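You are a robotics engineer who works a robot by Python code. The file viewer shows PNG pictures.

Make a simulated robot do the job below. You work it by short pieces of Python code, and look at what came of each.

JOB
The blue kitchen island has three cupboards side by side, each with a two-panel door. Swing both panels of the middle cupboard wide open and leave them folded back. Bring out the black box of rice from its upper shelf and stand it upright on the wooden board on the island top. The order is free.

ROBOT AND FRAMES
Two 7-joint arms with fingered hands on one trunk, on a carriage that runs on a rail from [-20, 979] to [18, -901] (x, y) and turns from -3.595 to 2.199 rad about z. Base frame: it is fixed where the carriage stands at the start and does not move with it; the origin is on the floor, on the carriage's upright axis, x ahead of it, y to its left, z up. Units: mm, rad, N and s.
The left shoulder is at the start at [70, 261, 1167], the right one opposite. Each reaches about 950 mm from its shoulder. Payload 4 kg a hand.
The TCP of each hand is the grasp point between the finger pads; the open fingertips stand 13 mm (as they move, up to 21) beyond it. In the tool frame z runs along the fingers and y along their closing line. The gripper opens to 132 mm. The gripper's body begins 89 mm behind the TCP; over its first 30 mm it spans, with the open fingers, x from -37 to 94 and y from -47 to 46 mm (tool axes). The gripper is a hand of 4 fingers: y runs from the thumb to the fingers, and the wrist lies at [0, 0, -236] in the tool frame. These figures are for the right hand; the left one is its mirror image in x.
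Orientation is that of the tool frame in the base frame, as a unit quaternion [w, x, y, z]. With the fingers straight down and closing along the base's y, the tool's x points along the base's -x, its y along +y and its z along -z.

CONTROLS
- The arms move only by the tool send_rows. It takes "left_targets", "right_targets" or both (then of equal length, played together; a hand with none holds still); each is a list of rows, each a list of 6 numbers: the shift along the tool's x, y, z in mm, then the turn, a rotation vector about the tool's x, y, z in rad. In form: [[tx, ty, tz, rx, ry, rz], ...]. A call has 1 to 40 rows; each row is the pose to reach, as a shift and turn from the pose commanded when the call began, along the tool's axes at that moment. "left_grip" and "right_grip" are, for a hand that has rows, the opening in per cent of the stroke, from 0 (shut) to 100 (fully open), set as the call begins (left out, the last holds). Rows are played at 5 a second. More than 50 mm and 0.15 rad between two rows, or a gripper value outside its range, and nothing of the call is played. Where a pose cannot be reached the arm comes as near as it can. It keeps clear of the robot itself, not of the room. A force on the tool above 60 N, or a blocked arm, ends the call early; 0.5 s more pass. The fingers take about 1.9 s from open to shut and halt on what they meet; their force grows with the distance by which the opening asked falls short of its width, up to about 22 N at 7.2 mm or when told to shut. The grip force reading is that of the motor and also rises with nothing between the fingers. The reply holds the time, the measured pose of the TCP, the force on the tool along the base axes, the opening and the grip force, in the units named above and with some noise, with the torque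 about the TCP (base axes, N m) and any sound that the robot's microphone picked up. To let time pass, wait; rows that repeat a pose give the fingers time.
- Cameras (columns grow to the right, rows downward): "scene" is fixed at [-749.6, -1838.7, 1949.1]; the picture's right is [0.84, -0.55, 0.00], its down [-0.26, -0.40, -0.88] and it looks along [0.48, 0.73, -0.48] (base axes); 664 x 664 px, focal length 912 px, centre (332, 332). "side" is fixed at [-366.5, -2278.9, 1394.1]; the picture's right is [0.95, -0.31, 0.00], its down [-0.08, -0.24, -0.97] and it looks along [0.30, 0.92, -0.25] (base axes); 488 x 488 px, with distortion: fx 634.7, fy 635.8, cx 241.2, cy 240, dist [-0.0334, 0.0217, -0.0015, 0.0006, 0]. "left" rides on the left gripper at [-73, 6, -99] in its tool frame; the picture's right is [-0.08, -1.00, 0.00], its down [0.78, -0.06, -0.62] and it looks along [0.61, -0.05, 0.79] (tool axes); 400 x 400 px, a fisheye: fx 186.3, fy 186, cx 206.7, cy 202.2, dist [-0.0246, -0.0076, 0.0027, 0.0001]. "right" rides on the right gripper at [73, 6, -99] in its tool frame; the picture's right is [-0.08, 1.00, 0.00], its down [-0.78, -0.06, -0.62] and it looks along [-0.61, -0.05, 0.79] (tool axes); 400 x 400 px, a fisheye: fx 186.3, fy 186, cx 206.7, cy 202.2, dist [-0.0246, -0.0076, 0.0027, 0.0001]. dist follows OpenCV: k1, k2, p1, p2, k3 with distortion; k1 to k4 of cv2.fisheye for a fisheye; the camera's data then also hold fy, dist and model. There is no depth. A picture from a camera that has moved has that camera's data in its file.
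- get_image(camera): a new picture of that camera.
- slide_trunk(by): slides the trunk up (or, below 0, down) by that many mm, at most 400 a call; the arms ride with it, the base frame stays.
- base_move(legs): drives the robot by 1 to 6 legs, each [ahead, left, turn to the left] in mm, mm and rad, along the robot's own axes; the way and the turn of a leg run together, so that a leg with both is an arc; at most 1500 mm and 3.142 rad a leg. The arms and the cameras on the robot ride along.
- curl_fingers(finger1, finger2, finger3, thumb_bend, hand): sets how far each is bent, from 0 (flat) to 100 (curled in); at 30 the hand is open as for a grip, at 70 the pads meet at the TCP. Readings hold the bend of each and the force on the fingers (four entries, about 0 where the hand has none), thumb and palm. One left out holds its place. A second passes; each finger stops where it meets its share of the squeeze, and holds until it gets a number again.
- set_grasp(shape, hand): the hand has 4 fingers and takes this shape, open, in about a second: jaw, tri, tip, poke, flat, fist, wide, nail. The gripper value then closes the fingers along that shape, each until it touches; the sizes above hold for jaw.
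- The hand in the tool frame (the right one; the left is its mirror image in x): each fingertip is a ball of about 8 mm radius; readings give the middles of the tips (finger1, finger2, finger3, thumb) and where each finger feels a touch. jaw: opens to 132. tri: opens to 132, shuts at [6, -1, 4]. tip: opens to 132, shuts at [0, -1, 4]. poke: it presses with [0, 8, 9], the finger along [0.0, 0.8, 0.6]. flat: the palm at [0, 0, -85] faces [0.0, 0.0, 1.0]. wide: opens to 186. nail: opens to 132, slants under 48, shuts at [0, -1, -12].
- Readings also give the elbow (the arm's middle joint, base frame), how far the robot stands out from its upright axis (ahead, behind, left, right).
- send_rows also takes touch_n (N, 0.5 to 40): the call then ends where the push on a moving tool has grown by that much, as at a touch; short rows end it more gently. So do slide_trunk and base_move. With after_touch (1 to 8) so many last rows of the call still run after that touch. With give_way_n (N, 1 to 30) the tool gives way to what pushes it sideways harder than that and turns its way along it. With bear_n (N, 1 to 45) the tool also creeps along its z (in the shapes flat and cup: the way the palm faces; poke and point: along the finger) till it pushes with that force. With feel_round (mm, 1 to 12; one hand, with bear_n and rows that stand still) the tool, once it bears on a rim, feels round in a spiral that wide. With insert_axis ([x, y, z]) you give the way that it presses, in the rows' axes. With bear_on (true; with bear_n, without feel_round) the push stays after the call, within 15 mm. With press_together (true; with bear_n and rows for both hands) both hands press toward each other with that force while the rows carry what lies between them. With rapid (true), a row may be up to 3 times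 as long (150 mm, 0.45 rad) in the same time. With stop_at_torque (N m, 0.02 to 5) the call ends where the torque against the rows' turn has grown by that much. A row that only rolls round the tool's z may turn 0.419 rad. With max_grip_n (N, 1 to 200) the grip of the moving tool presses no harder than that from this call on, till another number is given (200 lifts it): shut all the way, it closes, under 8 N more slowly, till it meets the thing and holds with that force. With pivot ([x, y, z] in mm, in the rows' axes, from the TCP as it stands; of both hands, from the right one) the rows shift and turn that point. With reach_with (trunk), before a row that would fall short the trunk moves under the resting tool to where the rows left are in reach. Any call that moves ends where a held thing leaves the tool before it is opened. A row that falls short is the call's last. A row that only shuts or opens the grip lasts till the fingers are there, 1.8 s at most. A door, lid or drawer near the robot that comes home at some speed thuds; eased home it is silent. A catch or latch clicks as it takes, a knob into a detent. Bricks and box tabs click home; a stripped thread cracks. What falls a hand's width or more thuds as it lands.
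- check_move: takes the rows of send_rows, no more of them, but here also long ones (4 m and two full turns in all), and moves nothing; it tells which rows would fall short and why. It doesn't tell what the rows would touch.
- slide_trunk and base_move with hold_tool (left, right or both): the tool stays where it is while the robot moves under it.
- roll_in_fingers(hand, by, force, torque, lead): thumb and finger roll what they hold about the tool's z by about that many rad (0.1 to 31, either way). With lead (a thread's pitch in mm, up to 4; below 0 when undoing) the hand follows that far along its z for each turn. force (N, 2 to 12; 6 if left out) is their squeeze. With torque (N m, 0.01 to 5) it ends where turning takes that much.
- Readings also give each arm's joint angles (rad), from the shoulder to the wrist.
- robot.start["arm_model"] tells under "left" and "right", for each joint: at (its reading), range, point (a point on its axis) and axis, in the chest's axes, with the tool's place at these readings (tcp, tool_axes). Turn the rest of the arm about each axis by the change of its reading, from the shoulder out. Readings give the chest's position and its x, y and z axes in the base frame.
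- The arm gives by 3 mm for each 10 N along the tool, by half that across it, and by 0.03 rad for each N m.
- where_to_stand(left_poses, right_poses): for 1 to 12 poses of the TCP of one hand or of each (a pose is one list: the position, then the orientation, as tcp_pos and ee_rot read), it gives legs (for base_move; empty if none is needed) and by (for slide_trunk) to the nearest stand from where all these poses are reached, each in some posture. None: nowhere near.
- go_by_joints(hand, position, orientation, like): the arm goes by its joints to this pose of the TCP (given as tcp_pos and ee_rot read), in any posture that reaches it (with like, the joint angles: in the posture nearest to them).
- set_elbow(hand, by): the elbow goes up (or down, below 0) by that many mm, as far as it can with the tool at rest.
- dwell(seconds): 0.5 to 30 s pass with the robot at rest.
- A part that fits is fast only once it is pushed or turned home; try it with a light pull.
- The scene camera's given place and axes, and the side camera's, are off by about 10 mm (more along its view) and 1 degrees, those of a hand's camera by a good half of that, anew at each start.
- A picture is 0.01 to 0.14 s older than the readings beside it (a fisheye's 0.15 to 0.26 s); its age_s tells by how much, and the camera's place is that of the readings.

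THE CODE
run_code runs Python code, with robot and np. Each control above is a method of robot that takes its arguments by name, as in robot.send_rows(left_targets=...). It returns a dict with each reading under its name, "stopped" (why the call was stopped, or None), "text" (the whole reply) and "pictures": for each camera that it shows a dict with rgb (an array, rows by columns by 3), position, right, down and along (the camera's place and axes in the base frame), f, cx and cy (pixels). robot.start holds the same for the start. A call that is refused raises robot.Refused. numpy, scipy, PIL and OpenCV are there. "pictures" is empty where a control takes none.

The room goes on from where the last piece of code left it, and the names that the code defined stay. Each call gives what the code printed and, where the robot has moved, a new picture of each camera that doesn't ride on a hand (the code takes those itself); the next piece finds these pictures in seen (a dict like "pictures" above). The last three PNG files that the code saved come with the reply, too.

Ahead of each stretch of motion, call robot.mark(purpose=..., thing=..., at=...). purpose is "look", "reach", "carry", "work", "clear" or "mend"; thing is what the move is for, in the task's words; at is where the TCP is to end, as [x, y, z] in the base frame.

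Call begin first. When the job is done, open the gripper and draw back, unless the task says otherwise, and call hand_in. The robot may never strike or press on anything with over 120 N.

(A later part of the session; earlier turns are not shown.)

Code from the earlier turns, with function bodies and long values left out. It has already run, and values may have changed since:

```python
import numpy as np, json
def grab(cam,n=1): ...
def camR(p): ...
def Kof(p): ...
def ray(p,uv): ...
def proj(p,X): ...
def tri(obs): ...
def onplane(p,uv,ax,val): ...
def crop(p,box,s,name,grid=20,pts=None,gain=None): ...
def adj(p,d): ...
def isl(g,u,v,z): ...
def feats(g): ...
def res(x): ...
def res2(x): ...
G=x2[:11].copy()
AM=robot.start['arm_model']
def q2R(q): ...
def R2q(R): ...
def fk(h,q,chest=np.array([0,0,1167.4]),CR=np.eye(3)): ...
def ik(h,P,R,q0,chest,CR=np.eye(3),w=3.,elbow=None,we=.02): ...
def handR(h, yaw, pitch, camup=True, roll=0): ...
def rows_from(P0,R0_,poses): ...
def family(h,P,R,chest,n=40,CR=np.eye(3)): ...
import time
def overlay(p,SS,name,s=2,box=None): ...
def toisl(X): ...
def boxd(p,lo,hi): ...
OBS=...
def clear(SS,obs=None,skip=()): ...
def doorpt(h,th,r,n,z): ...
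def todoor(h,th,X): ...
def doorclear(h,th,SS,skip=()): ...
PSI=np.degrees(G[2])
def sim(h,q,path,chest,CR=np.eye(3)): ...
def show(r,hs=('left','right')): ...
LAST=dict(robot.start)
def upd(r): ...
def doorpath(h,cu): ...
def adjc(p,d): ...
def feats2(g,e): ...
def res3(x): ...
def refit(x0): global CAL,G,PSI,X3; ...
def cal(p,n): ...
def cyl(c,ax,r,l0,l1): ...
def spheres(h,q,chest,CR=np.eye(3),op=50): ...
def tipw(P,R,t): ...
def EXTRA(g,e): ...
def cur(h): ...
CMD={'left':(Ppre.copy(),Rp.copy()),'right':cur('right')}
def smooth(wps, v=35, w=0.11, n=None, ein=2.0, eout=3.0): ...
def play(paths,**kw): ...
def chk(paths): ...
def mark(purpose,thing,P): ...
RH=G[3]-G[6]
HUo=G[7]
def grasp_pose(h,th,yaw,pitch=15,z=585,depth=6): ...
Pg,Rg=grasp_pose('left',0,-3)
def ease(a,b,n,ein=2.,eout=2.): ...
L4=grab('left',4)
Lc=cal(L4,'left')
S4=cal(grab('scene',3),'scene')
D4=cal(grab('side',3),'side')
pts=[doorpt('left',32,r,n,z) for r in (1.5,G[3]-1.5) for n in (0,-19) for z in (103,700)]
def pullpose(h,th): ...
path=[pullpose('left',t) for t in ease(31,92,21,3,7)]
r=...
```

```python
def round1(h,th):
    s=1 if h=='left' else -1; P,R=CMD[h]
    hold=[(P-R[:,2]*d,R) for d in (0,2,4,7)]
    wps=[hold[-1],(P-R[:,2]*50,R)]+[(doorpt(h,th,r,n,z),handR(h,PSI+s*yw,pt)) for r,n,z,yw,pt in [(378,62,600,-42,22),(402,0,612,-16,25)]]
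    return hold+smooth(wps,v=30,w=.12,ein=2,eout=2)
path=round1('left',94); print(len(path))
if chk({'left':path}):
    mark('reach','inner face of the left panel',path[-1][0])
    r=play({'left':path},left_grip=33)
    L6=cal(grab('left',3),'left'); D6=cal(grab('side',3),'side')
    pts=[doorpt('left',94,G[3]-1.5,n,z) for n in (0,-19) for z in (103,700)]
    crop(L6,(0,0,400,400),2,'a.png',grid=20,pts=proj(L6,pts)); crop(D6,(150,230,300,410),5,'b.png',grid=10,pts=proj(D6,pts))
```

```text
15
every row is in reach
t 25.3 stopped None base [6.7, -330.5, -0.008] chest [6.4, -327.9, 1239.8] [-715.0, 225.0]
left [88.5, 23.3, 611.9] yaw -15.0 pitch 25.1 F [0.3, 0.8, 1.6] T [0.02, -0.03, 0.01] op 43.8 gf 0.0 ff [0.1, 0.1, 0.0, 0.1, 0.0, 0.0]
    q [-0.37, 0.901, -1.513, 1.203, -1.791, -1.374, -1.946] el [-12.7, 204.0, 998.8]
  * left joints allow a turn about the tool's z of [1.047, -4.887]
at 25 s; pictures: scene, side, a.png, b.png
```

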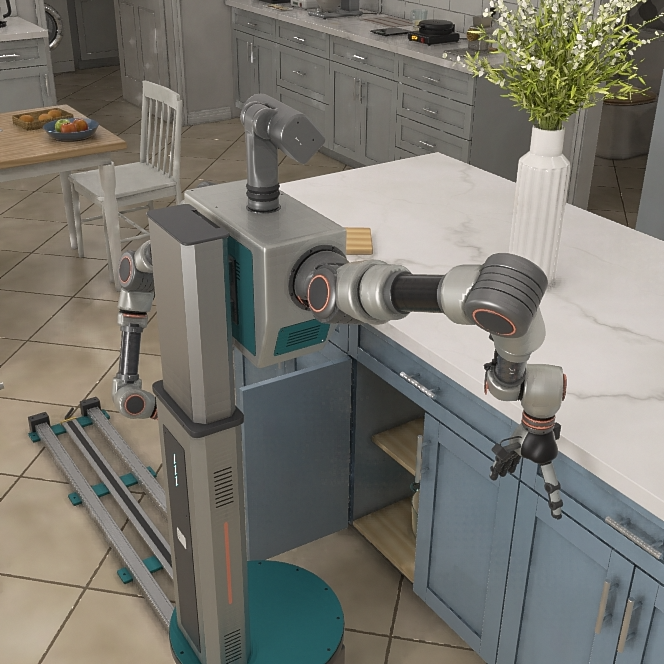

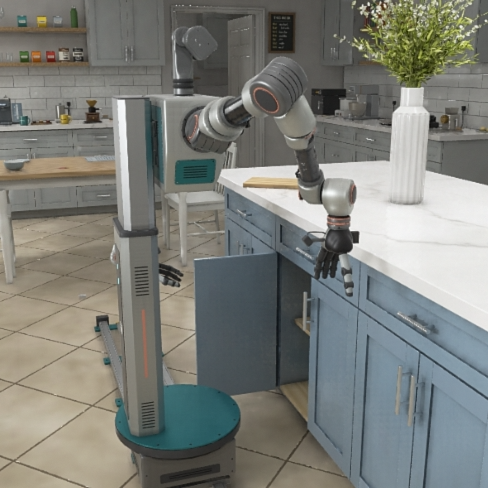

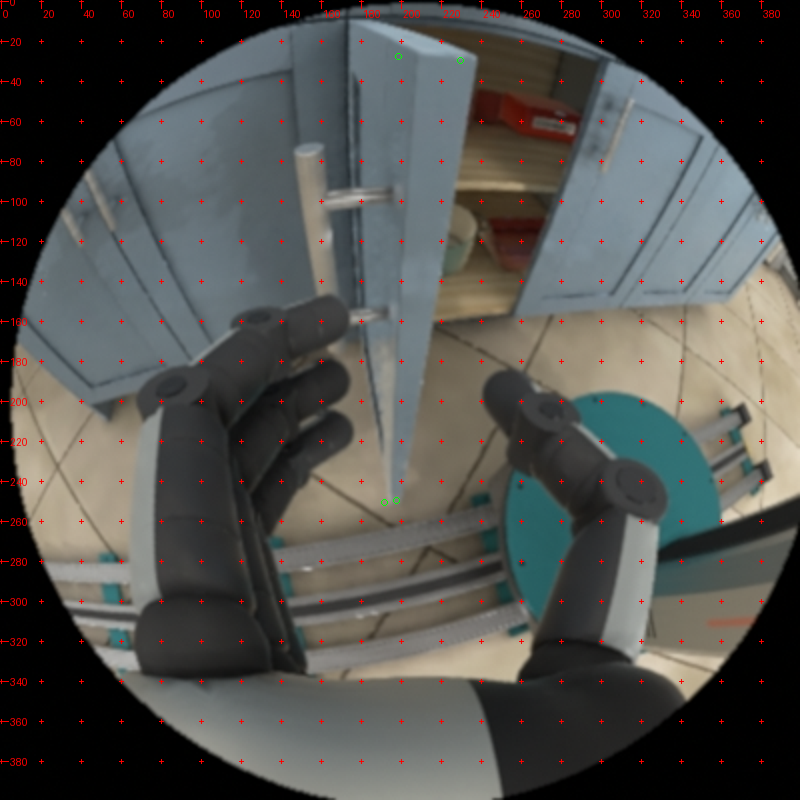

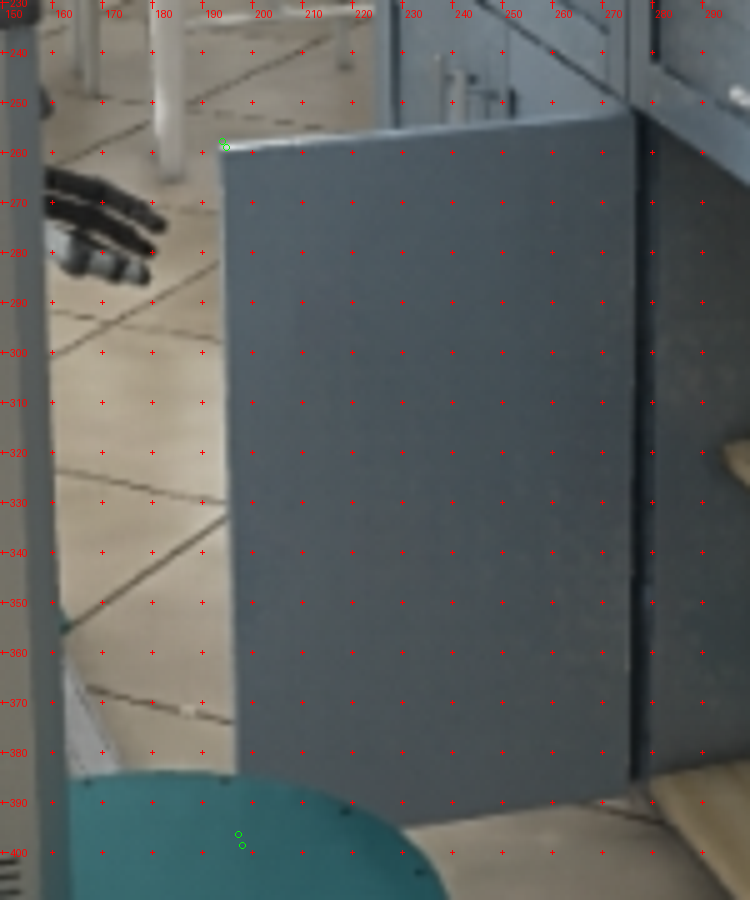

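```python
P,R=cur('left')
def ontool(p,uv,P,R,xval):
    o=R.T@(p['position']-P); d=R.T@ray(p,uv); return o+d*(xval-o[0])/d[0]
print([ontool(L6,uv,P,R,-32).round() for uv in [(128,157),(85,193),(100,305)]],[ontool(L6,uv,P,R,-10).round() for uv in [(274,203),(316,242),(290,325)]])
def hand44(h,P,R):
    S=[]
    for y,z,r in [(30,5,8.5),(41,-13,10),(53,-38,12),(42,-62,12),(33,-85,13)]:
        for xx in (-23,0,23): S.append(('finger',P+R@[xx,y,z],r))
        S.append(('thumb',P+R@[0,-y-2,z-2],r))
    sg=1 if h=='right' else -1
    S.append(('cam',P+R@[73*sg,6,-99],24)); S+= [('hand',P+R@[0,0,z],48) for z in (-120,-160,-200,-236)]
    return S
def dgap(h,th,SS): return min((boxd(todoor(h,th,c),[0,-19.5,103],[333,0,700])-r,n) for n,c,r in SS)
def pushpose(h,th,gap=0,r=275,z=630):
    s=1 if h=='left' else -1; f=np.clip((th-93)/70,0,1.2); R=handR(h,PSI+s*(14+14*np.sin(f*np.pi/2)),26-12*f); n=-130
    for _ in range(8): n+=dgap(h,th,hand44(h,doorpt(h,th,r,n,z),R))[0]-gap
    return doorpt(h,th,r,n,z),R
for th in (93,110,130,150,165,172):
    P,R=pushpose('left',th); print(th,P.round(),todoor('left',th,P).round(),dgap('left',th,hand44('left',P,R)))
def round2(h,th):
    s=1 if h=='left' else -1
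    wps=[CMD[h],(doorpt(h,th,385,-62,620),handR(h,PSI+s*-1,26)),(doorpt(h,th,330,-100,628),handR(h,PSI+s*10,26)),pushpose(h,th,gap=10)]
    return smooth(wps,v=28,ein=2,eout=2)
path=round2('left',93); print([round(dgap('left',93,hand44('left',*p))[0]) for p in path])
push=[pushpose('left',t) for t in np.arange(93,172.1,3.95)]
chk({'left':path+push}); q=sim('left',LAST['left_joint angles'],[(93,*p) for p in path[1::3]]+[(t,*pushpose('left',t)) for t in (110,130,150,170)],np.array(LAST['chest position']))
```

```text
[array([-32.,  45.,  -9.]), array([-32.,  53., -43.]), array([-32.,  27., -85.])] [array([-10., -39., -13.]), array([-10., -56., -44.]), array([-10., -29., -84.])]
93 [213. -64. 630.] [275. -75. 630.] (np.float64(-3.552713678800501e-14), 'finger')
110 [210.  35. 630.] [275. -60. 630.] (np.float64(-7.105427357601002e-15), 'finger')
130 [243. 135. 630.] [275. -52. 630.] (np.float64(-3.907985046680551e-14), 'finger')
150 [312. 218. 630.] [275. -41. 630.] (np.float64(-1.4210854715202004e-14), 'finger')
165 [376. 257. 630.] [275. -38. 630.] (np.float64(3.552713678800501e-15), 'thumb')
172 [404. 269. 630.] [275. -42. 630.] (np.float64(-1.7763568394002505e-14), 'thumb')
[45, 39, 34, 30, 34, 32, 21, 13, 10]
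every row is in reach
93 [ 92. -12. 616.] [-0.41  0.83 -1.47  1.28 -1.69 -1.39 -2.06] m 0.62 e 0.0 el [-29. 188. 987.] wr [-119.   16.  717.] (396, 'elbow', 'top') (37, 'finger')
93 [134. -78. 625.] [-0.43  0.66 -1.37  1.41 -1.5  -1.44 -2.28] m 0.57 e 0.0 el [-50. 137. 953.] wr [ -76. -107.  729.] (367, 'cam', 'top') (30, 'finger')
93 [205. -77. 630.] [-0.37  0.63 -1.29  1.49 -1.37 -1.41 -2.38] m 0.59 e 0.0 el [-31. 128. 939.] wr [  -0. -131.  733.] (299, 'cam', 'top') (24, 'finger')
110 [210.  35. 630.] [-0.4   0.78 -1.23  1.47 -1.33 -1.43 -2.17] m 0.58 e 0.0 el [-24. 175. 973.] wr [  7. -41. 723.] (297, 'cam', 'top') (-3, 'finger')
130 [243. 135. 630.] [-0.37  0.88 -1.17  1.39 -1.27 -1.39 -2.01] m 0.62 e 0.0 el [ -6. 203. 994.] wr [ 42.  39. 709.] (272, 'cam', 'top') (-2, 'finger')
150 [312. 218. 630.] [-0.26  0.93 -1.11  1.25 -1.23 -1.27 -1.9 ] m 0.74 e 0.0 el [ 26. 215. 999.] wr [113. 109. 696.] (192, 'cam', 'dhL') (-1, 'finger')
170 [396. 266. 630.] [-0.09  0.9  -1.1   1.04 -1.25 -1.13 -1.82] m 0.88 e 0.0 el [ 67. 207. 985.] wr [194. 154. 682.] (109, 'cam', 'dhL') (-4, 'thumb')
at 25 s; pictures: scene, side
```

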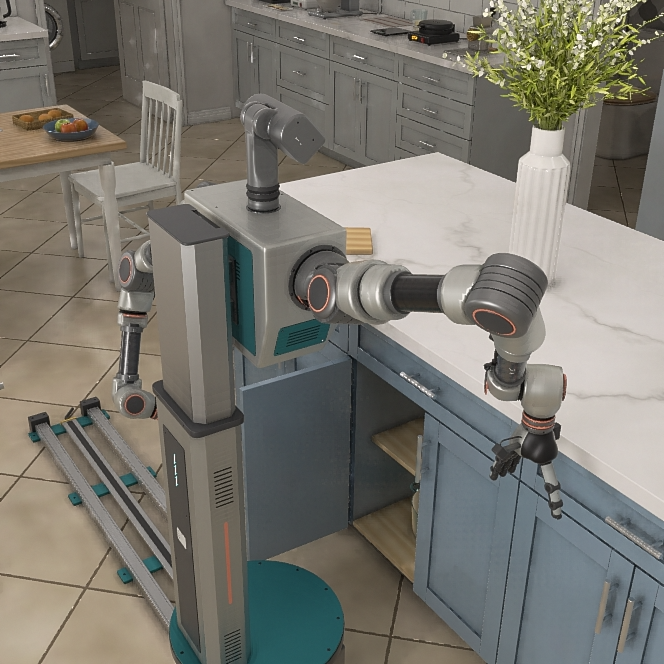

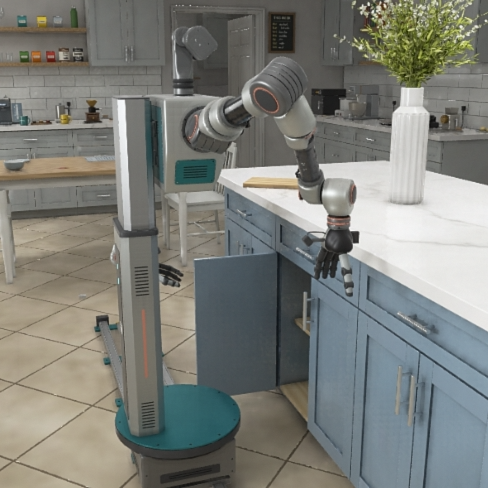

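```python
mark('reach','inner face of the left panel',path[-1][0])
r=play({'left':path})
if r['stopped'] is None:
    push=[pushpose('left',t) for t in np.linspace(94,167,25)]
    mark('work','left panel of the middle cupboard',push[-1][0])
    r=play({'left':push},touch_n=6); print(r['left_fingertips'])
    P,R=cur('left'); ths=np.arange(90,180,.25); g=[dgap('left',t,hand44('left',P,R))[0] for t in ths]
    thL=ths[np.max(np.where(np.array(g)<0))]; print('door angle by hand',thL)
    L7=cal(grab('left',3),'left'); D7=cal(grab('side',3),'side')
    pts=[doorpt('left',thL,G[3]-1.5,n,z) for n in (0,-19) for z in (103,700)]
    crop(L7,(0,0,400,400),2,'a.png',grid=20,pts=proj(L7,pts)); crop(D7,(170,210,300,410),5,'b.png',grid=10,pts=proj(D7,pts))
```

```text
t 27.4 stopped None base [6.7, -330.6, -0.008] chest [8.2, -327.7, 1236.9] [-715.0, 225.0]
left [214.7, -74.0, 629.8] yaw 14.9 pitch 26.0 F [-0.6, -0.8, -0.8] T [0.0, -0.02, -0.01] op 43.8 gf 0.0 ff [0.0, 0.0, 0.1, 0.0, 0.0, 0.1]
    q [-0.368, 0.635, -1.281, 1.508, -1.358, -1.408, -2.386] el [-25.7, 129.0, 938.0]
  * left joints allow a turn about the tool's z of [0.698, -5.411]
resync left off plan by [-176.  -275.4   -0.9]
t 30.8 stopped stopped in row 4 (left hand): the force on the tool changed by as much as was asked; the commanded pose now lies on the row's line, as far along as the tool got base [6.7, -330.6, -0.008] chest [7.4, -329.0, 1237.4] [-715.0, 225.0]
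left [207.8, -14.5, 629.1] yaw 18.2 pitch 24.3 F [-1.2, -5.0, -1.5] T [0.06, -0.01, 0.07] op 43.0 gf 0.2 ff [4.5, 0.0, 0.1, 0.1, 0.0, 0.0]
    q [-0.389, 0.719, -1.264, 1.492, -1.346, -1.438, -2.269] el [-24.7, 160.1, 955.8]
  * left_touch [[-24.8, 50.4, -7.7], None, None, None]
  * left joints allow a turn about the tool's z of [0.698, -5.236]
  * stopped in row 4 (left hand) the force on the tool changed by as much as was asked; the commanded pose now lies on the row's line, as far along as the tool got
[[-23.2, 27.6, 5.6], [-0.3, 30.1, 4.9], [22.9, 29.1, 4.1], [0.0, -30.3, 3.3]]
door angle by hand 101.0
at 31 s; pictures: scene, side, a.png, b.png
```

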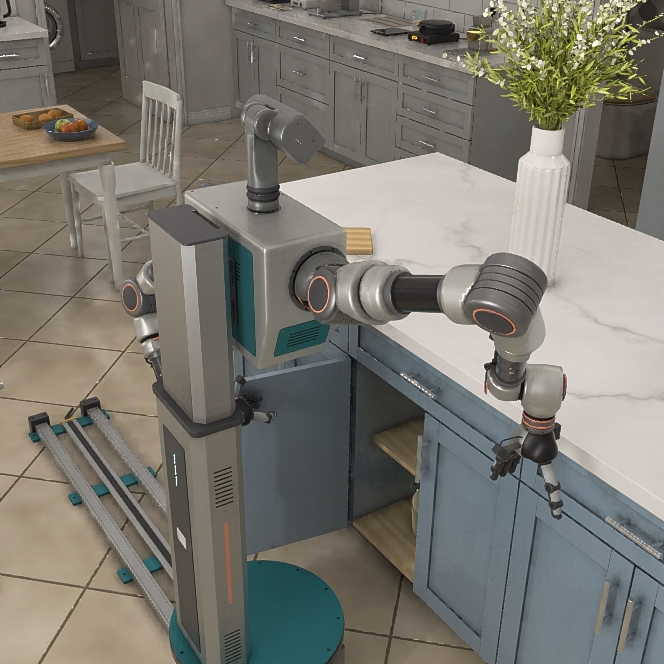

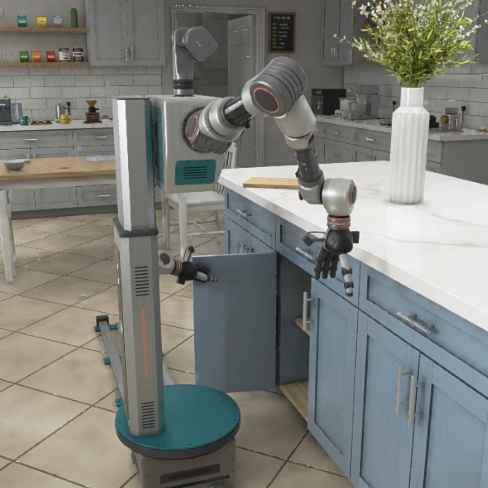

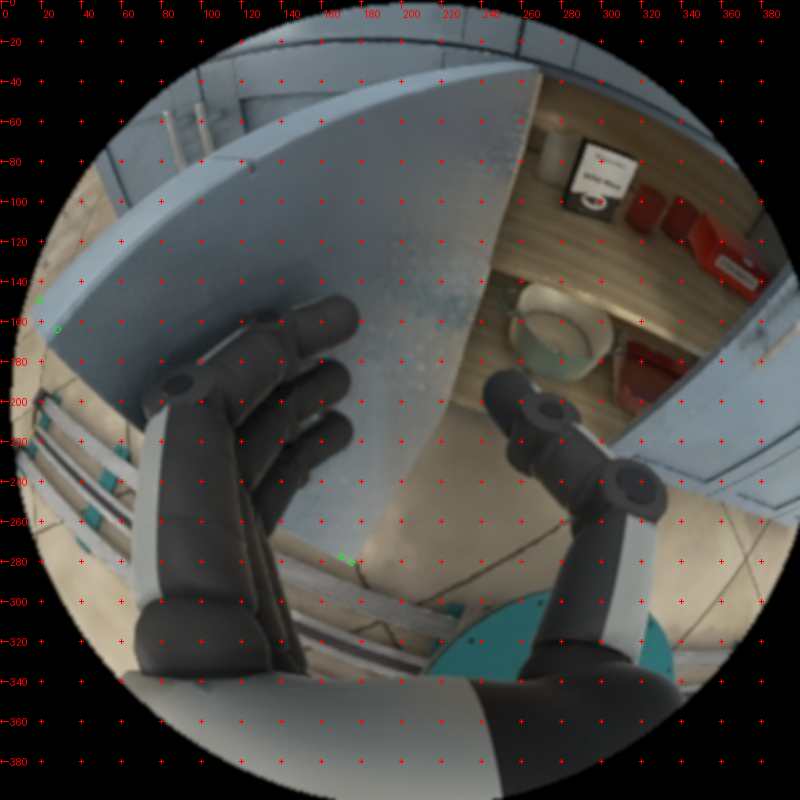

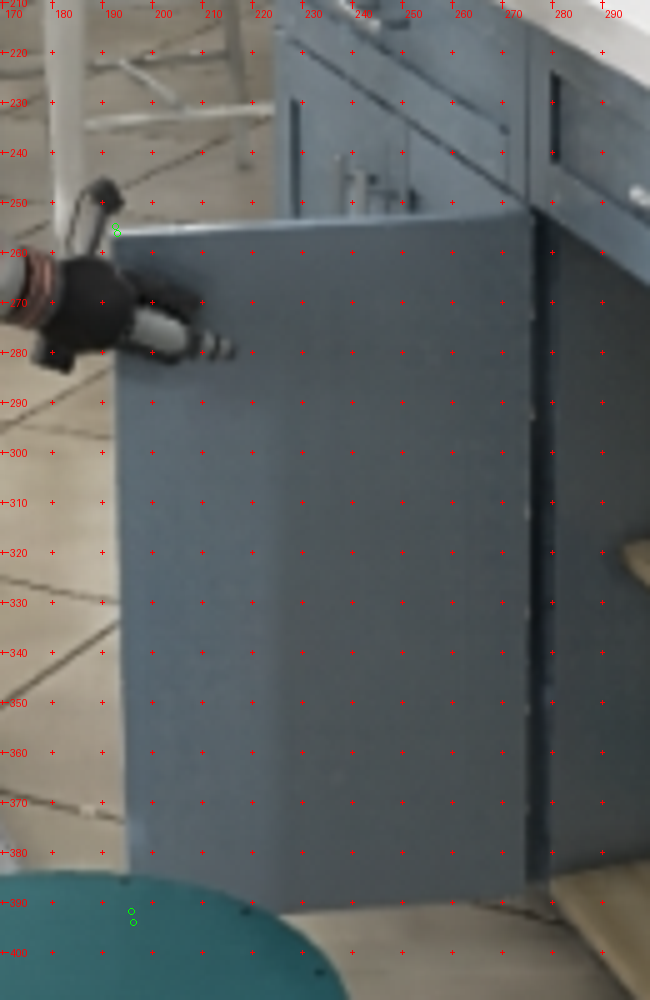

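```python
def edge_angle(p,uv,h,n=-19.5,z=700):
    ths=np.arange(60,180,.1); e=[np.linalg.norm(proj(p,doorpt(h,t,333,n,z))-uv) for t in ths]; return ths[int(np.argmin(e))],min(e)
print(edge_angle(L7,(22,170),'left'))
push=[pushpose('left',t) for t in np.r_[103,104.5,106,np.linspace(109,167,20)]]
print(push[0][0],CMD['left'][0])
mark('work','left panel of the middle cupboard',push[-1][0])
r=play({'left':push},touch_n=6); print(r['left_fingertips'])
L8=cal(grab('left',4),'left'); crop(L8,(0,0,400,400),2,'a.png',grid=20); crop(L8,(240,30,400,230),6,'b.png',grid=10,gain=.7)
```

```text
(np.float64(101.10000000000059), np.float64(9.078539072592376))
[207.805  -4.316 630.   ] [207.8 -14.5 629.1]
resync left off plan by [-176.2 -275.7   -0.4]
t 31.8 stopped stopped in row 2 (left hand): the force on the tool changed by as much as was asked; the commanded pose now lies on the row's line, as far along as the tool got base [6.7, -330.5, -0.008] chest [7.6, -329.1, 1237.4] [-715.0, 225.0]
left [207.6, -14.8, 629.6] yaw 18.3 pitch 24.5 F [1.5, -8.6, -1.6] T [0.14, 0.0, 0.03] op 43.4 gf 0.1 ff [8.0, 0.0, 0.1, 0.1, 0.0, 0.0]
    q [-0.391, 0.723, -1.262, 1.499, -1.342, -1.435, -2.269] el [-27.0, 157.1, 957.5]
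  * left_touch [[-24.7, 50.1, -7.7], None, None, None]
  * left joints allow a turn about the tool's z of [0.698, -5.236]
  * stopped in row 2 (left hand) the force on the tool changed by as much as was asked; the commanded pose now lies on the row's line, as far along as the tool got
[[-22.9, 27.5, 4.5], [-0.3, 30.1, 4.9], [22.9, 29.1, 4.1], [0.0, -30.3, 3.3]]
at 32 s; pictures: scene, side, a.png, b.png
```

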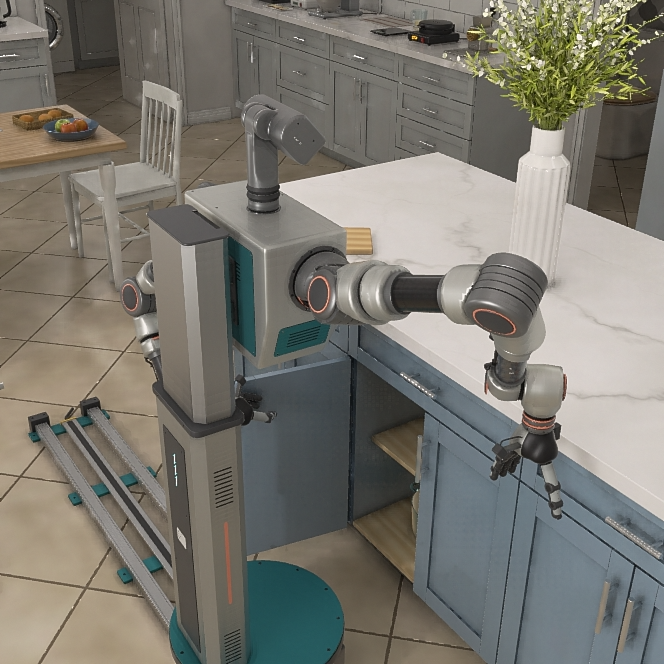

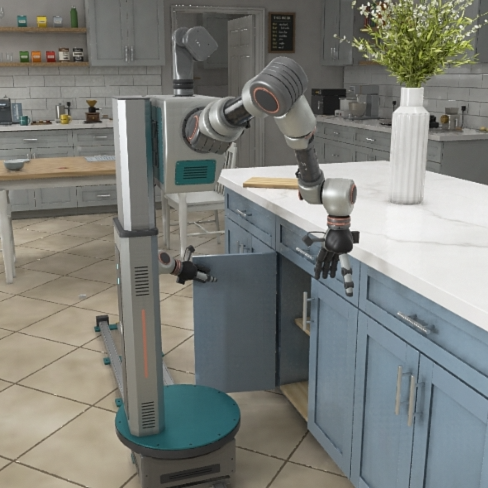

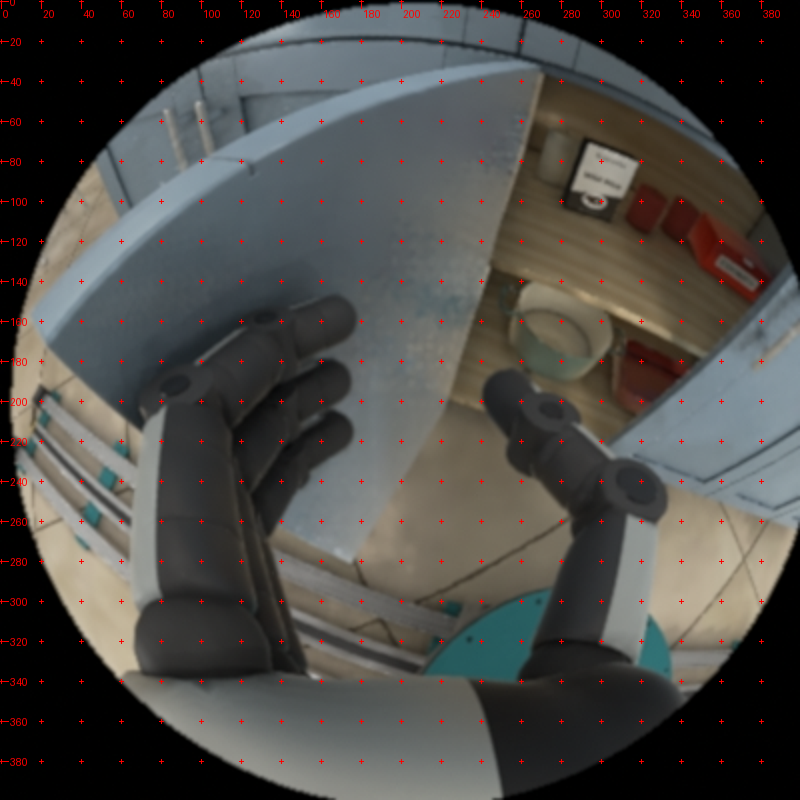

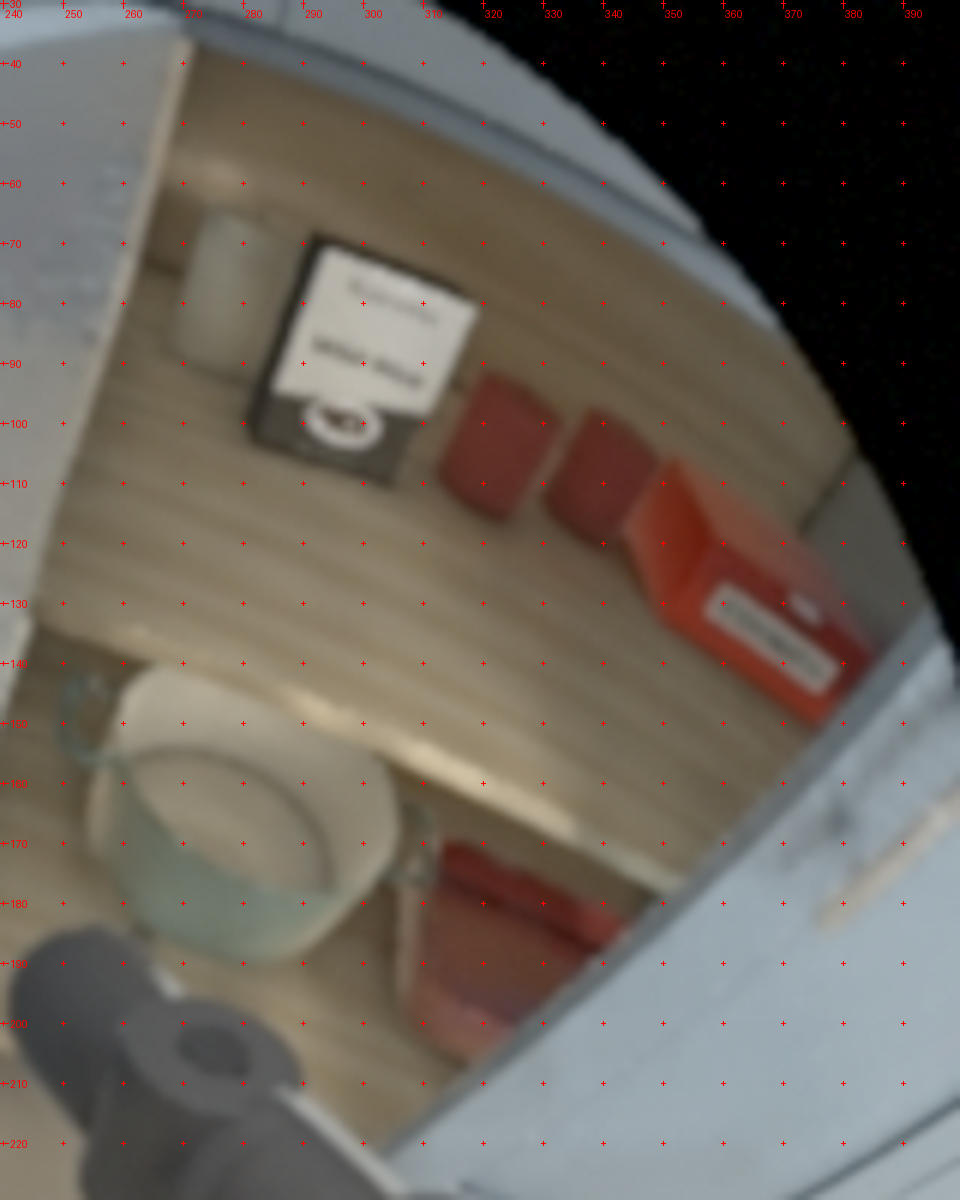

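```python
def onisl(p,uv,ax,val):
    o=toisl(p['position']); d=toisl(p['position']+ray(p,uv))-o; return o+d*(val-o[ax])/d[ax]
print('shelf corner',toisl(tri([(S4,(372,436.5)),(D4,(294.3,318.5))])[0]),onisl(S4,(372,436.5),1,G[3]-19),onisl(D4,(294.3,318.5),1,G[3]-19))
print('floor corner',onisl(S4,(356,518),1,G[3]-19),onisl(D4,(280,384.5),1,G[3]-19))
for zs in (400,410,420):
    print(zs,'edge',onisl(L8,(290,147),2,zs),onisl(L8,(335,167),2,zs),onisl(S4,(412,471),2,zs),'box',onisl(L8,(282,103.5),2,zs),onisl(L8,(305,110.5),2,zs),'back',onisl(L8,(266,74),2,zs))
L8=cal(grab('left',10),'left'); crop(L8,(255,50,355,130),12,'a.png',grid=5,gain=.8)
S8=cal(grab('scene',4),'scene'); D8=cal(grab('side',6),'side'); crop(D8,(220,160,320,205),11,'b.png',grid=5); crop(S8,(330,215,400,270),10,'c.png',grid=5)
```

```text
shelf corner [ 73.689 308.214 413.476] [ 79.483 315.768 406.877] [ 76.99  315.768 410.192]
floor corner [ 30.53  315.768 119.523] [ 17.671 315.768 118.871]
400 edge [ 81.46  178.477 400.   ] [ 85.836  12.703 400.   ] [ 80.53 124.82 400.  ] box [331.825 212.309 400.   ] [356.333 110.915 400.   ] back [619.195 300.005 400.   ]
410 edge [ 68.81 182.45 410.  ] [ 73.055  21.629 410.   ] [ 71.773 114.638 410.   ] box [311.694 215.272 410.   ] [335.47  116.907 410.   ] back [590.477 300.347 410.   ]
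420 edge [ 56.16  186.424 420.   ] [ 60.274  30.556 420.   ] [ 63.015 104.456 420.   ] box [291.563 218.234 420.   ] [314.607 122.899 420.   ] back [561.76  300.688 420.   ]
at 32 s; pictures: a.png, b.png, c.png
```

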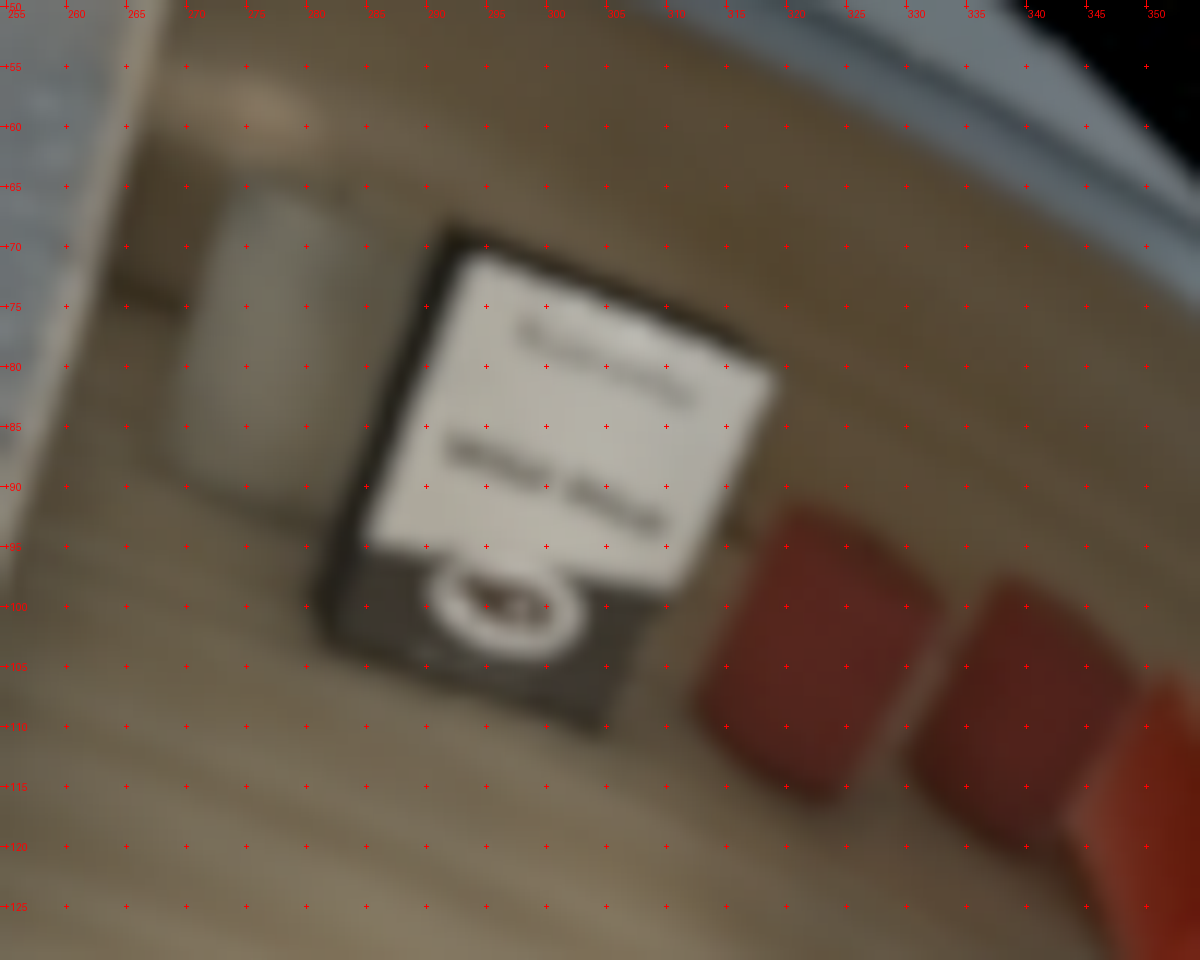

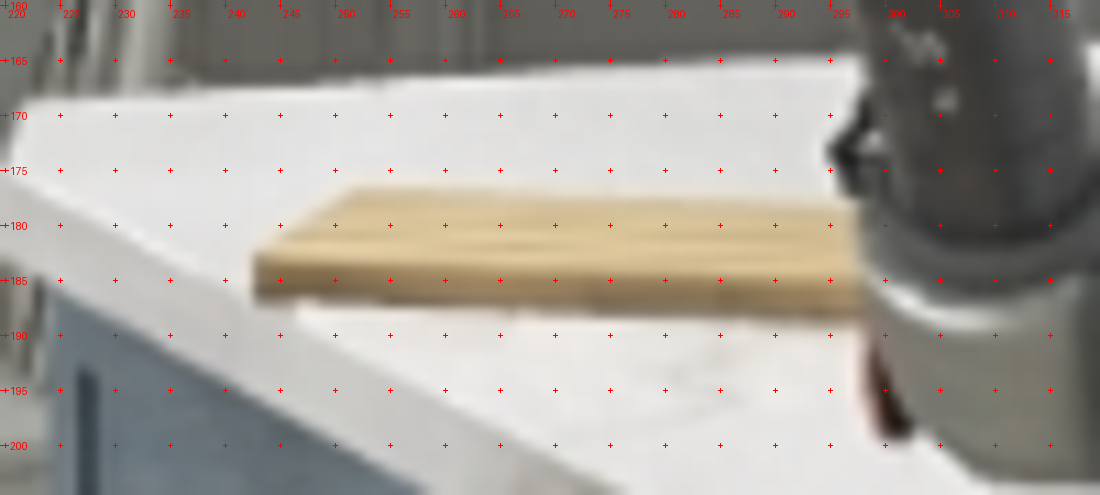

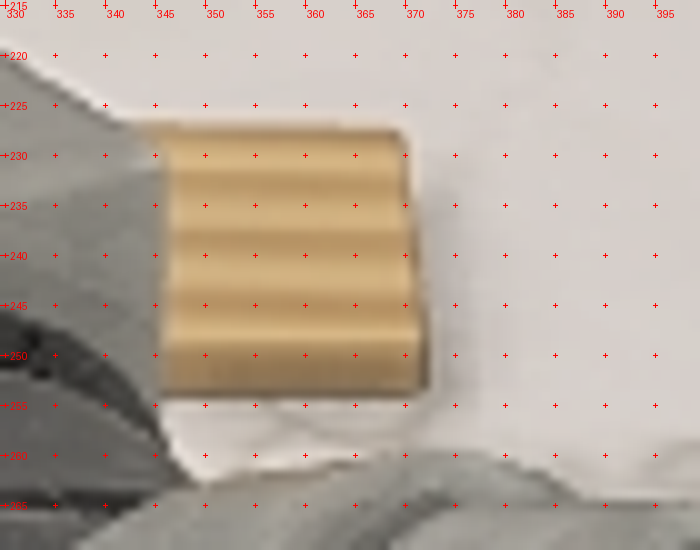

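```python
print('rail',onisl(L8,(300,46.5),0,20),onisl(L8,(340,63.5),0,20),onisl(L8,(300,41.5),0,0))
print('box top',onisl(L8,(293.5,70.5),0,312),onisl(L8,(319,80.5),0,335),'left back top',onisl(L8,(291.5,67.8),2,560),onisl(L8,(293.5,70.5),2,560),onisl(L8,(319,80.5),2,560))
print('cup',onisl(L8,(312,109),2,409),onisl(L8,(318,114.5),2,409),onisl(L8,(324,116),2,409),'jar',onisl(L8,(268,88),2,409),onisl(L8,(276,92),2,409))
print('board',tri([(S8,(369.8,227.3)),(D8,(307.3,178.8))]))
for z in (938,944): print(z,onplane(S8,(369.8,227.3),2,z),onplane(S8,(372.3,248.5),2,z),onplane(D8,(242.5,182.7),2,z),onplane(D8,(251.5,176.5),2,z),onplane(D8,(307.3,178.8),2,z))
W=G[3]
OBS2={k:v for k,v in OBS.items() if k not in('body','hM')}
OBS2.update({'wallL':([0,W-19,0],[900,1020,880]),'wallR':([0,-1020,0],[900,-W+19,880]),'ceil':([0,-W,683],[900,W,880]),'shelf':([70,-W,390],[600,W,409]),'floor':([0,-W,0],[600,W,120]),'back':([590,-W,0],[900,W,880])})
def allclear(SS,thl=100,thr=100,skip=()):
    a=clear(SS,OBS2,skip); b=doorclear('left',thl,SS,skip)+('doorL',); c=doorclear('right',thr,SS,skip)+('doorR',); return min(a,b,c)
def sim2(h,q,steps,thr=100,op=50,every=1,quiet=False):
    lo,hi=np.array(AM[h]['range']).T; worst=(999,); q=np.array(q,float)
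    for i,(P,R,c) in enumerate(steps):
        q,e=ik(h,P,R,q,c,w=2); SS=spheres(h,q,c,op=op); p=fk(h,q,c)[2]; cl=allclear(SS,thr=thr); arm=allclear(SS,thr=thr,skip=('finger','thumb','cam','hand','block')); worst=min(worst,cl)
        if not quiet and (i%every==0 or i==len(steps)-1): print(int(c[2]),P.round(),q.round(2),'m',round(min((q-lo).min(),(hi-q).min()),2),'e',round(e,1),'el',p[3].round(),cl,arm)
    return q,worst
def ch(z,y=-329.): return np.array([7.,y,z])
Rr=handR('left',10,12)
pa=smooth([CMD['left'],(np.array([235,-70,640.]),handR('left',16,22)),(np.array([400,-190,720.]),Rr)],v=35)
q,_=sim2('left',LAST['left_joint angles'],[(P,R,ch(1237)) for P,R in pa],thr=0,every=3)
P1=np.array([400,-190,540.])
q,_=sim2('left',q,[(P1,Rr,ch(z)) for z in np.linspace(1057,870,6)],every=2)
Pb=np.array([835,-155,515.]); Rb=handR('left',14,10)
pe=smooth([(P1,Rr),(Pb-Rb[:,2]*150,Rb),(Pb,Rb)],v=35)
q,_=sim2('left',q,[(P,R,ch(870)) for P,R in pe],op=132)
```

```text
rail [ 20.    263.365 691.687] [ 20.    184.757 697.377] [  0.    268.561 703.582]
box top [312.    218.912 558.835] [335.    118.242 558.625] left back top [335.075 225.315 560.   ] [307.667 219.525 560.   ] [329.714 119.75  560.   ]
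cup [383.318  78.968 409.   ] [358.299  53.172 409.   ] [373.619  20.768 409.   ] jar [414.855 278.238 409.   ] [402.101 242.56  409.   ]
board (array([734.804, 267.246, 942.27 ]), [2.2811057435878084, 2.2811057435877196])
938 [744.926 278.64  938.   ] [657.586 140.465 938.   ] [435.679 273.998 938.   ] [524.769 421.24  938.   ] [739.885 283.315 938.   ]
944 [736.132 266.35  944.   ] [649.303 128.982 944.   ] [425.058 240.174 944.   ] [512.973 385.477 944.   ] [725.256 249.368 944.   ]
1237 [213. -26. 631.] [-0.38  0.7  -1.27  1.5  -1.35 -1.43 -2.29] m 0.57 e 0.0 el [-26. 151. 952.] (7, 'finger', 'doorL') (145, 'wrist', 'doorL')
1237 [ 259. -101.  651.] [-0.3   0.58 -1.28  1.5  -1.39 -1.43 -2.45] m 0.55 e 0.0 el [-10. 111. 920.] (74, 'finger', 'doorL') (128, 'fore', 'doorL')
1237 [ 329. -154.  685.] [-0.19  0.49 -1.27  1.53 -1.4  -1.4  -2.6 ] m 0.4 e 0.0 el [ 23.  82. 899.] (103, 'fore', 'doorL') (103, 'fore', 'doorL')
1237 [ 394. -187.  717.] [-0.08  0.44 -1.25  1.54 -1.38 -1.35 -2.7 ] m 0.3 e 0.0 el [ 59.  62. 887.] (74, 'thumb', 'dh') (85, 'elbow2', 'doorL')
1237 [ 400. -190.  720.] [-0.07  0.43 -1.24  1.54 -1.37 -1.34 -2.71] m 0.29 e 0.0 el [ 62.  60. 886.] (68, 'thumb', 'dh') (83, 'elbow2', 'doorL')
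1057 [ 400. -190.  540.] [-0.07  0.43 -1.24  1.54 -1.37 -1.34 -2.71] m 0.29 e 0.0 el [ 62.  60. 706.] (25, 'elbow', 'doorL') (25, 'elbow', 'doorL')
982 [ 400. -190.  540.] [-0.09  0.48 -1.23  1.8  -1.33 -1.38 -2.93] m 0.08 e 0.0 el [ 56.  77. 638.] (29, 'elbow2', 'doorL') (29, 'elbow2', 'doorL')
907 [ 400. -190.  540.] [ 0.34  0.56 -1.73  2.06 -1.06 -1.82 -2.97] m 0.03 e 0.0 el [185. 102. 592.] (-40, 'upper', 'doorL') (-40, 'upper', 'doorL')
870 [ 400. -190.  540.] [ 0.52  0.55 -1.89  2.17 -0.98 -1.98 -2.97] m 0.03 e 3.6 el [234. 100. 575.] (-42, 'upper', 'doorL') (-42, 'upper', 'doorL')
870 [ 413. -191.  541.] [ 0.55  0.54 -1.88  2.16 -0.94 -1.98 -2.97] m 0.03 e 1.0 el [243.  97. 578.] (-43, 'upper', 'doorL') (-43, 'upper', 'doorL')
870 [ 442. -193.  543.] [ 0.58  0.53 -1.84  2.13 -0.88 -1.94 -2.97] m 0.03 e 0.0 el [255.  95. 585.] (-43, 'upper', 'doorL') (-43, 'upper', 'doorL')
870 [ 474. -196.  544.] [ 0.62  0.53 -1.79  2.09 -0.82 -1.89 -2.96] m 0.04 e 0.0 el [268.  93. 592.] (-43, 'upper', 'doorL') (-43, 'upper', 'doorL')
870 [ 506. -198.  546.] [ 0.66  0.52 -1.75  2.04 -0.76 -1.84 -2.95] m 0.05 e 0.0 el [281.  90. 599.] (-44, 'upper', 'doorL') (-44, 'upper', 'doorL')
870 [ 538. -199.  547.] [ 0.7   0.51 -1.72  1.98 -0.71 -1.79 -2.94] m 0.07 e 0.0 el [292.  86. 606.] (-45, 'upper', 'doorL') (-45, 'upper', 'doorL')
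870 [ 570. -199.  547.] [ 0.73  0.49 -1.68  1.91 -0.66 -1.73 -2.92] m 0.08 e 0.0 el [303.  81. 612.] (-47, 'upper', 'doorL') (-47, 'upper', 'doorL')
870 [ 602. -199.  547.] [ 0.76  0.48 -1.66  1.84 -0.62 -1.67 -2.91] m 0.09 e 0.0 el [314.  76. 619.] (-48, 'upper', 'doorL') (-48, 'upper', 'doorL')
870 [ 633. -197.  546.] [ 0.8   0.46 -1.64  1.76 -0.59 -1.61 -2.89] m 0.11 e 0.0 el [324.  70. 625.] (-47, 'upper', 'doorL') (-47, 'upper', 'doorL')
870 [ 664. -194.  544.] [ 0.83  0.45 -1.62  1.67 -0.55 -1.54 -2.87] m 0.13 e 0.0 el [333.  64. 632.] (-44, 'upper', 'doorL') (-44, 'upper', 'doorL')
870 [ 695. -190.  541.] [ 0.85  0.43 -1.61  1.58 -0.53 -1.47 -2.85] m 0.15 e 0.0 el [341.  58. 638.] (-40, 'upper', 'doorL') (-40, 'upper', 'doorL')
870 [ 726. -184.  536.] [ 0.88  0.41 -1.61  1.48 -0.51 -1.39 -2.83] m 0.18 e 0.0 el [350.  51. 643.] (-37, 'upper', 'doorL') (-37, 'upper', 'doorL')
870 [ 756. -177.  531.] [ 0.91  0.38 -1.6   1.37 -0.49 -1.31 -2.8 ] m 0.21 e 0.0 el [357.  43. 649.] (-39, 'elbow', 'doorL') (-39, 'elbow', 'doorL')
870 [ 787. -169.  525.] [ 0.93  0.36 -1.61  1.25 -0.48 -1.22 -2.76] m 0.24 e 0.0 el [365.  32. 654.] (-48, 'elbow', 'doorL') (-48, 'elbow', 'doorL')
870 [ 813. -161.  520.] [ 0.95  0.32 -1.61  1.12 -0.48 -1.13 -2.73] m 0.28 e 0.0 el [372.  20. 658.] (-59, 'elbow', 'doorL') (-59, 'elbow', 'doorL')
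870 [ 829. -157.  516.] [ 0.96  0.3  -1.62  1.04 -0.48 -1.08 -2.7 ] m 0.3 e 0.0 el [376.  11. 661.] (-67, 'elbow', 'doorL') (-67, 'elbow', 'doorL')
870 [ 835. -155.  515.] [ 0.97  0.29 -1.62  1.01 -0.48 -1.06 -2.69] m 0.31 e 0.0 el [378.   8. 661.] (-65, 'elbow', 'doorL') (-65, 'elbow', 'doorL')
at 32 s; pictures: none, as the robot has not moved
```

```python
OBS2['ceil']=([0,-W,690],[900,W,880])
P1=np.array([400,-235,560.]); Rr=handR('left',10,10)
pe=smooth([(P1,Rr),(Pb-Rb[:,2]*150,Rb),(Pb,Rb)],v=60,ein=.01,eout=.01)
t0=time.time()
for by,zs in [(-400,860),(-470,860),(-470,920)]:
    c=np.array([7-(by+330)*.0202,by,zs]); print('base',by,'zs',zs)
    lo,hi=np.array(AM['left']['range']).T; seenq=[]
    for q0 in [[-.6,-.2,-.3,2,-2.2,-.5,-2.2],[-.4,.1,-.8,2,-1.7,-.9,-2.7],[-.1,.4,-1.3,2,-1.3,-1.4,-2.9],[-.6,-.2,-.3,2.3,1,.5,1],[-.4,.1,-.8,2.3,1.6,.9,.3],[-.1,.4,-1.3,2.3,2,1.4,0],[-.6,-.3,.3,2,-2.8,-.5,-1.5],[-.6,-.3,.3,2.3,0,.5,2],[-.6,-.3,.3,2,2.6,-.5,-.6]]:
        q,e=ik('left',P1,Rr,np.array(q0,float),c,w=1)
        if e>2: print('   no',q0,round(e)); continue
        qe,w=sim2('left',q,[(P,R,c) for P,R in pe],op=132,quiet=True)
        print('  ',q.round(2),fk('left',q,c)[2][3].round(),'->',qe.round(2),fk('left',qe,c)[2][3].round(),w)
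print(time.time()-t0)
```

```text
base -400 zs 860
   no [-0.6, -0.2, -0.3, 2, -2.2, -0.5, -2.2] 7
   no [-0.4, 0.1, -0.8, 2, -1.7, -0.9, -2.7] 7
   no [-0.1, 0.4, -1.3, 2, -1.3, -1.4, -2.9] 9
   no [-0.6, -0.2, -0.3, 2.3, 1, 0.5, 1] 6
   no [-0.4, 0.1, -0.8, 2.3, 1.6, 0.9, 0.3] 6
   no [-0.1, 0.4, -1.3, 2.3, 2, 1.4, 0] 32
   no [-0.6, -0.3, 0.3, 2, -2.8, -0.5, -1.5] 8
   [-0.8  -0.25 -0.38  2.23 -1.65 -0.32  2.81] [-159. -242.  590.] -> [ 0.48 -0.11 -0.1   1.01 -1.32 -0.4   2.89] [ 278. -182.  547.] (26, 'cam', 'ceil')
   no [-0.6, -0.3, 0.3, 2, 2.6, -0.5, -0.6] 6
base -470 zs 860
   [-0.83 -0.35  0.1   2.39 -2.43  0.19 -2.47] [-158. -336.  601.] -> [ 0.5  -0.22  0.52  1.18 -2.83  0.2  -2.32] [ 279. -277.  551.] (30, 'cam', 'ceil')
   [-0.83 -0.37  0.09  2.38 -2.35  0.18 -2.56] [-156. -342.  602.] -> [ 0.5  -0.22  0.52  1.18 -2.83  0.2  -2.32] [ 279. -277.  551.] (30, 'cam', 'ceil')
   [ 0.34  0.88 -1.69  2.33 -1.11 -1.76 -2.97] [164.  57. 611.] -> [ 0.88  0.56 -1.43  1.13 -0.6  -0.87 -2.7 ] [340. -38. 653.] (-66, 'upper', 'doorL')
   [-0.83 -0.37 -0.25  2.36 -0.88 -0.18  2.02] [-154. -352.  605.] -> [ 0.55 -0.3   0.38  1.07 -0.96 -0.15  2.1 ] [ 291. -310.  568.] (26, 'cam', 'ceil')
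   no [-0.4, 0.1, -0.8, 2.3, 1.6, 0.9, 0.3] 26
   no [-0.1, 0.4, -1.3, 2.3, 2, 1.4, 0] 51
   [-0.83 -0.26  0.1   2.47 -2.83  0.24 -1.99] [-164. -303.  593.] -> [ 0.5  -0.22  0.52  1.18 -2.83  0.2  -2.32] [ 279. -277.  551.] (30, 'cam', 'ceil')
   [-0.83 -0.37 -0.25  2.36 -0.88 -0.18  2.03] [-154. -352.  605.] -> [ 0.55 -0.3   0.38  1.07 -0.97 -0.15  2.1 ] [ 291. -309.  568.] (26, 'cam', 'ceil')
   no [-0.6, -0.3, 0.3, 2, 2.6, -0.5, -0.6] 26
base -470 zs 920
   [-0.8  -0.2   0.04  2.19 -2.32 -0.03 -2.5 ] [-160. -284.  643.] -> [ 0.48 -0.1   0.37  0.99 -2.83  0.02 -2.14] [ 277. -234.  603.] (26, 'cam', 'ceil')
   [-0.18  0.77 -1.11  2.14 -1.29 -1.36 -2.97] [ 42.  29. 634.] -> [ 0.7   0.41 -1.11  0.88 -0.93 -0.69 -2.65] [319. -86. 660.] (-44, 'elbow', 'doorL')
   [-0.11  0.79 -1.19  2.14 -1.26 -1.41 -2.95] [ 60.  36. 638.] -> [ 0.7   0.41 -1.11  0.88 -0.93 -0.69 -2.65] [319. -86. 660.] (-44, 'elbow', 'doorL')
   no [-0.6, -0.2, -0.3, 2.3, 1, 0.5, 1] 11
   [-0.77  0.07 -0.11  2.48  2.33  0.43 -0.78] [-158. -185.  632.] -> [ 0.47  0.13 -0.07  1.2   2.5   0.37 -0.78] [ 274. -164.  604.] (26, 'cam', 'ceil')
   no [-0.1, 0.4, -1.3, 2.3, 2, 1.4, 0] 4
   [-0.81 -0.2   0.09  2.28 -2.83  0.07 -1.95] [-163. -280.  644.] -> [ 0.48 -0.1   0.37  0.99 -2.83  0.02 -2.14] [ 277. -234.  603.] (26, 'cam', 'ceil')
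   no [-0.6, -0.3, 0.3, 2.3, 0, 0.5, 2] 11
   [-0.8  -0.06  0.    2.44  2.62  0.27 -1.09] [-165. -233.  639.] -> [ 0.46  0.04  0.09  1.18  2.6   0.28 -1.03] [ 271. -190.  599.] (26, 'cam', 'ceil')
3.0904901027679443
at 32 s; pictures: none, as the robot has not moved
```

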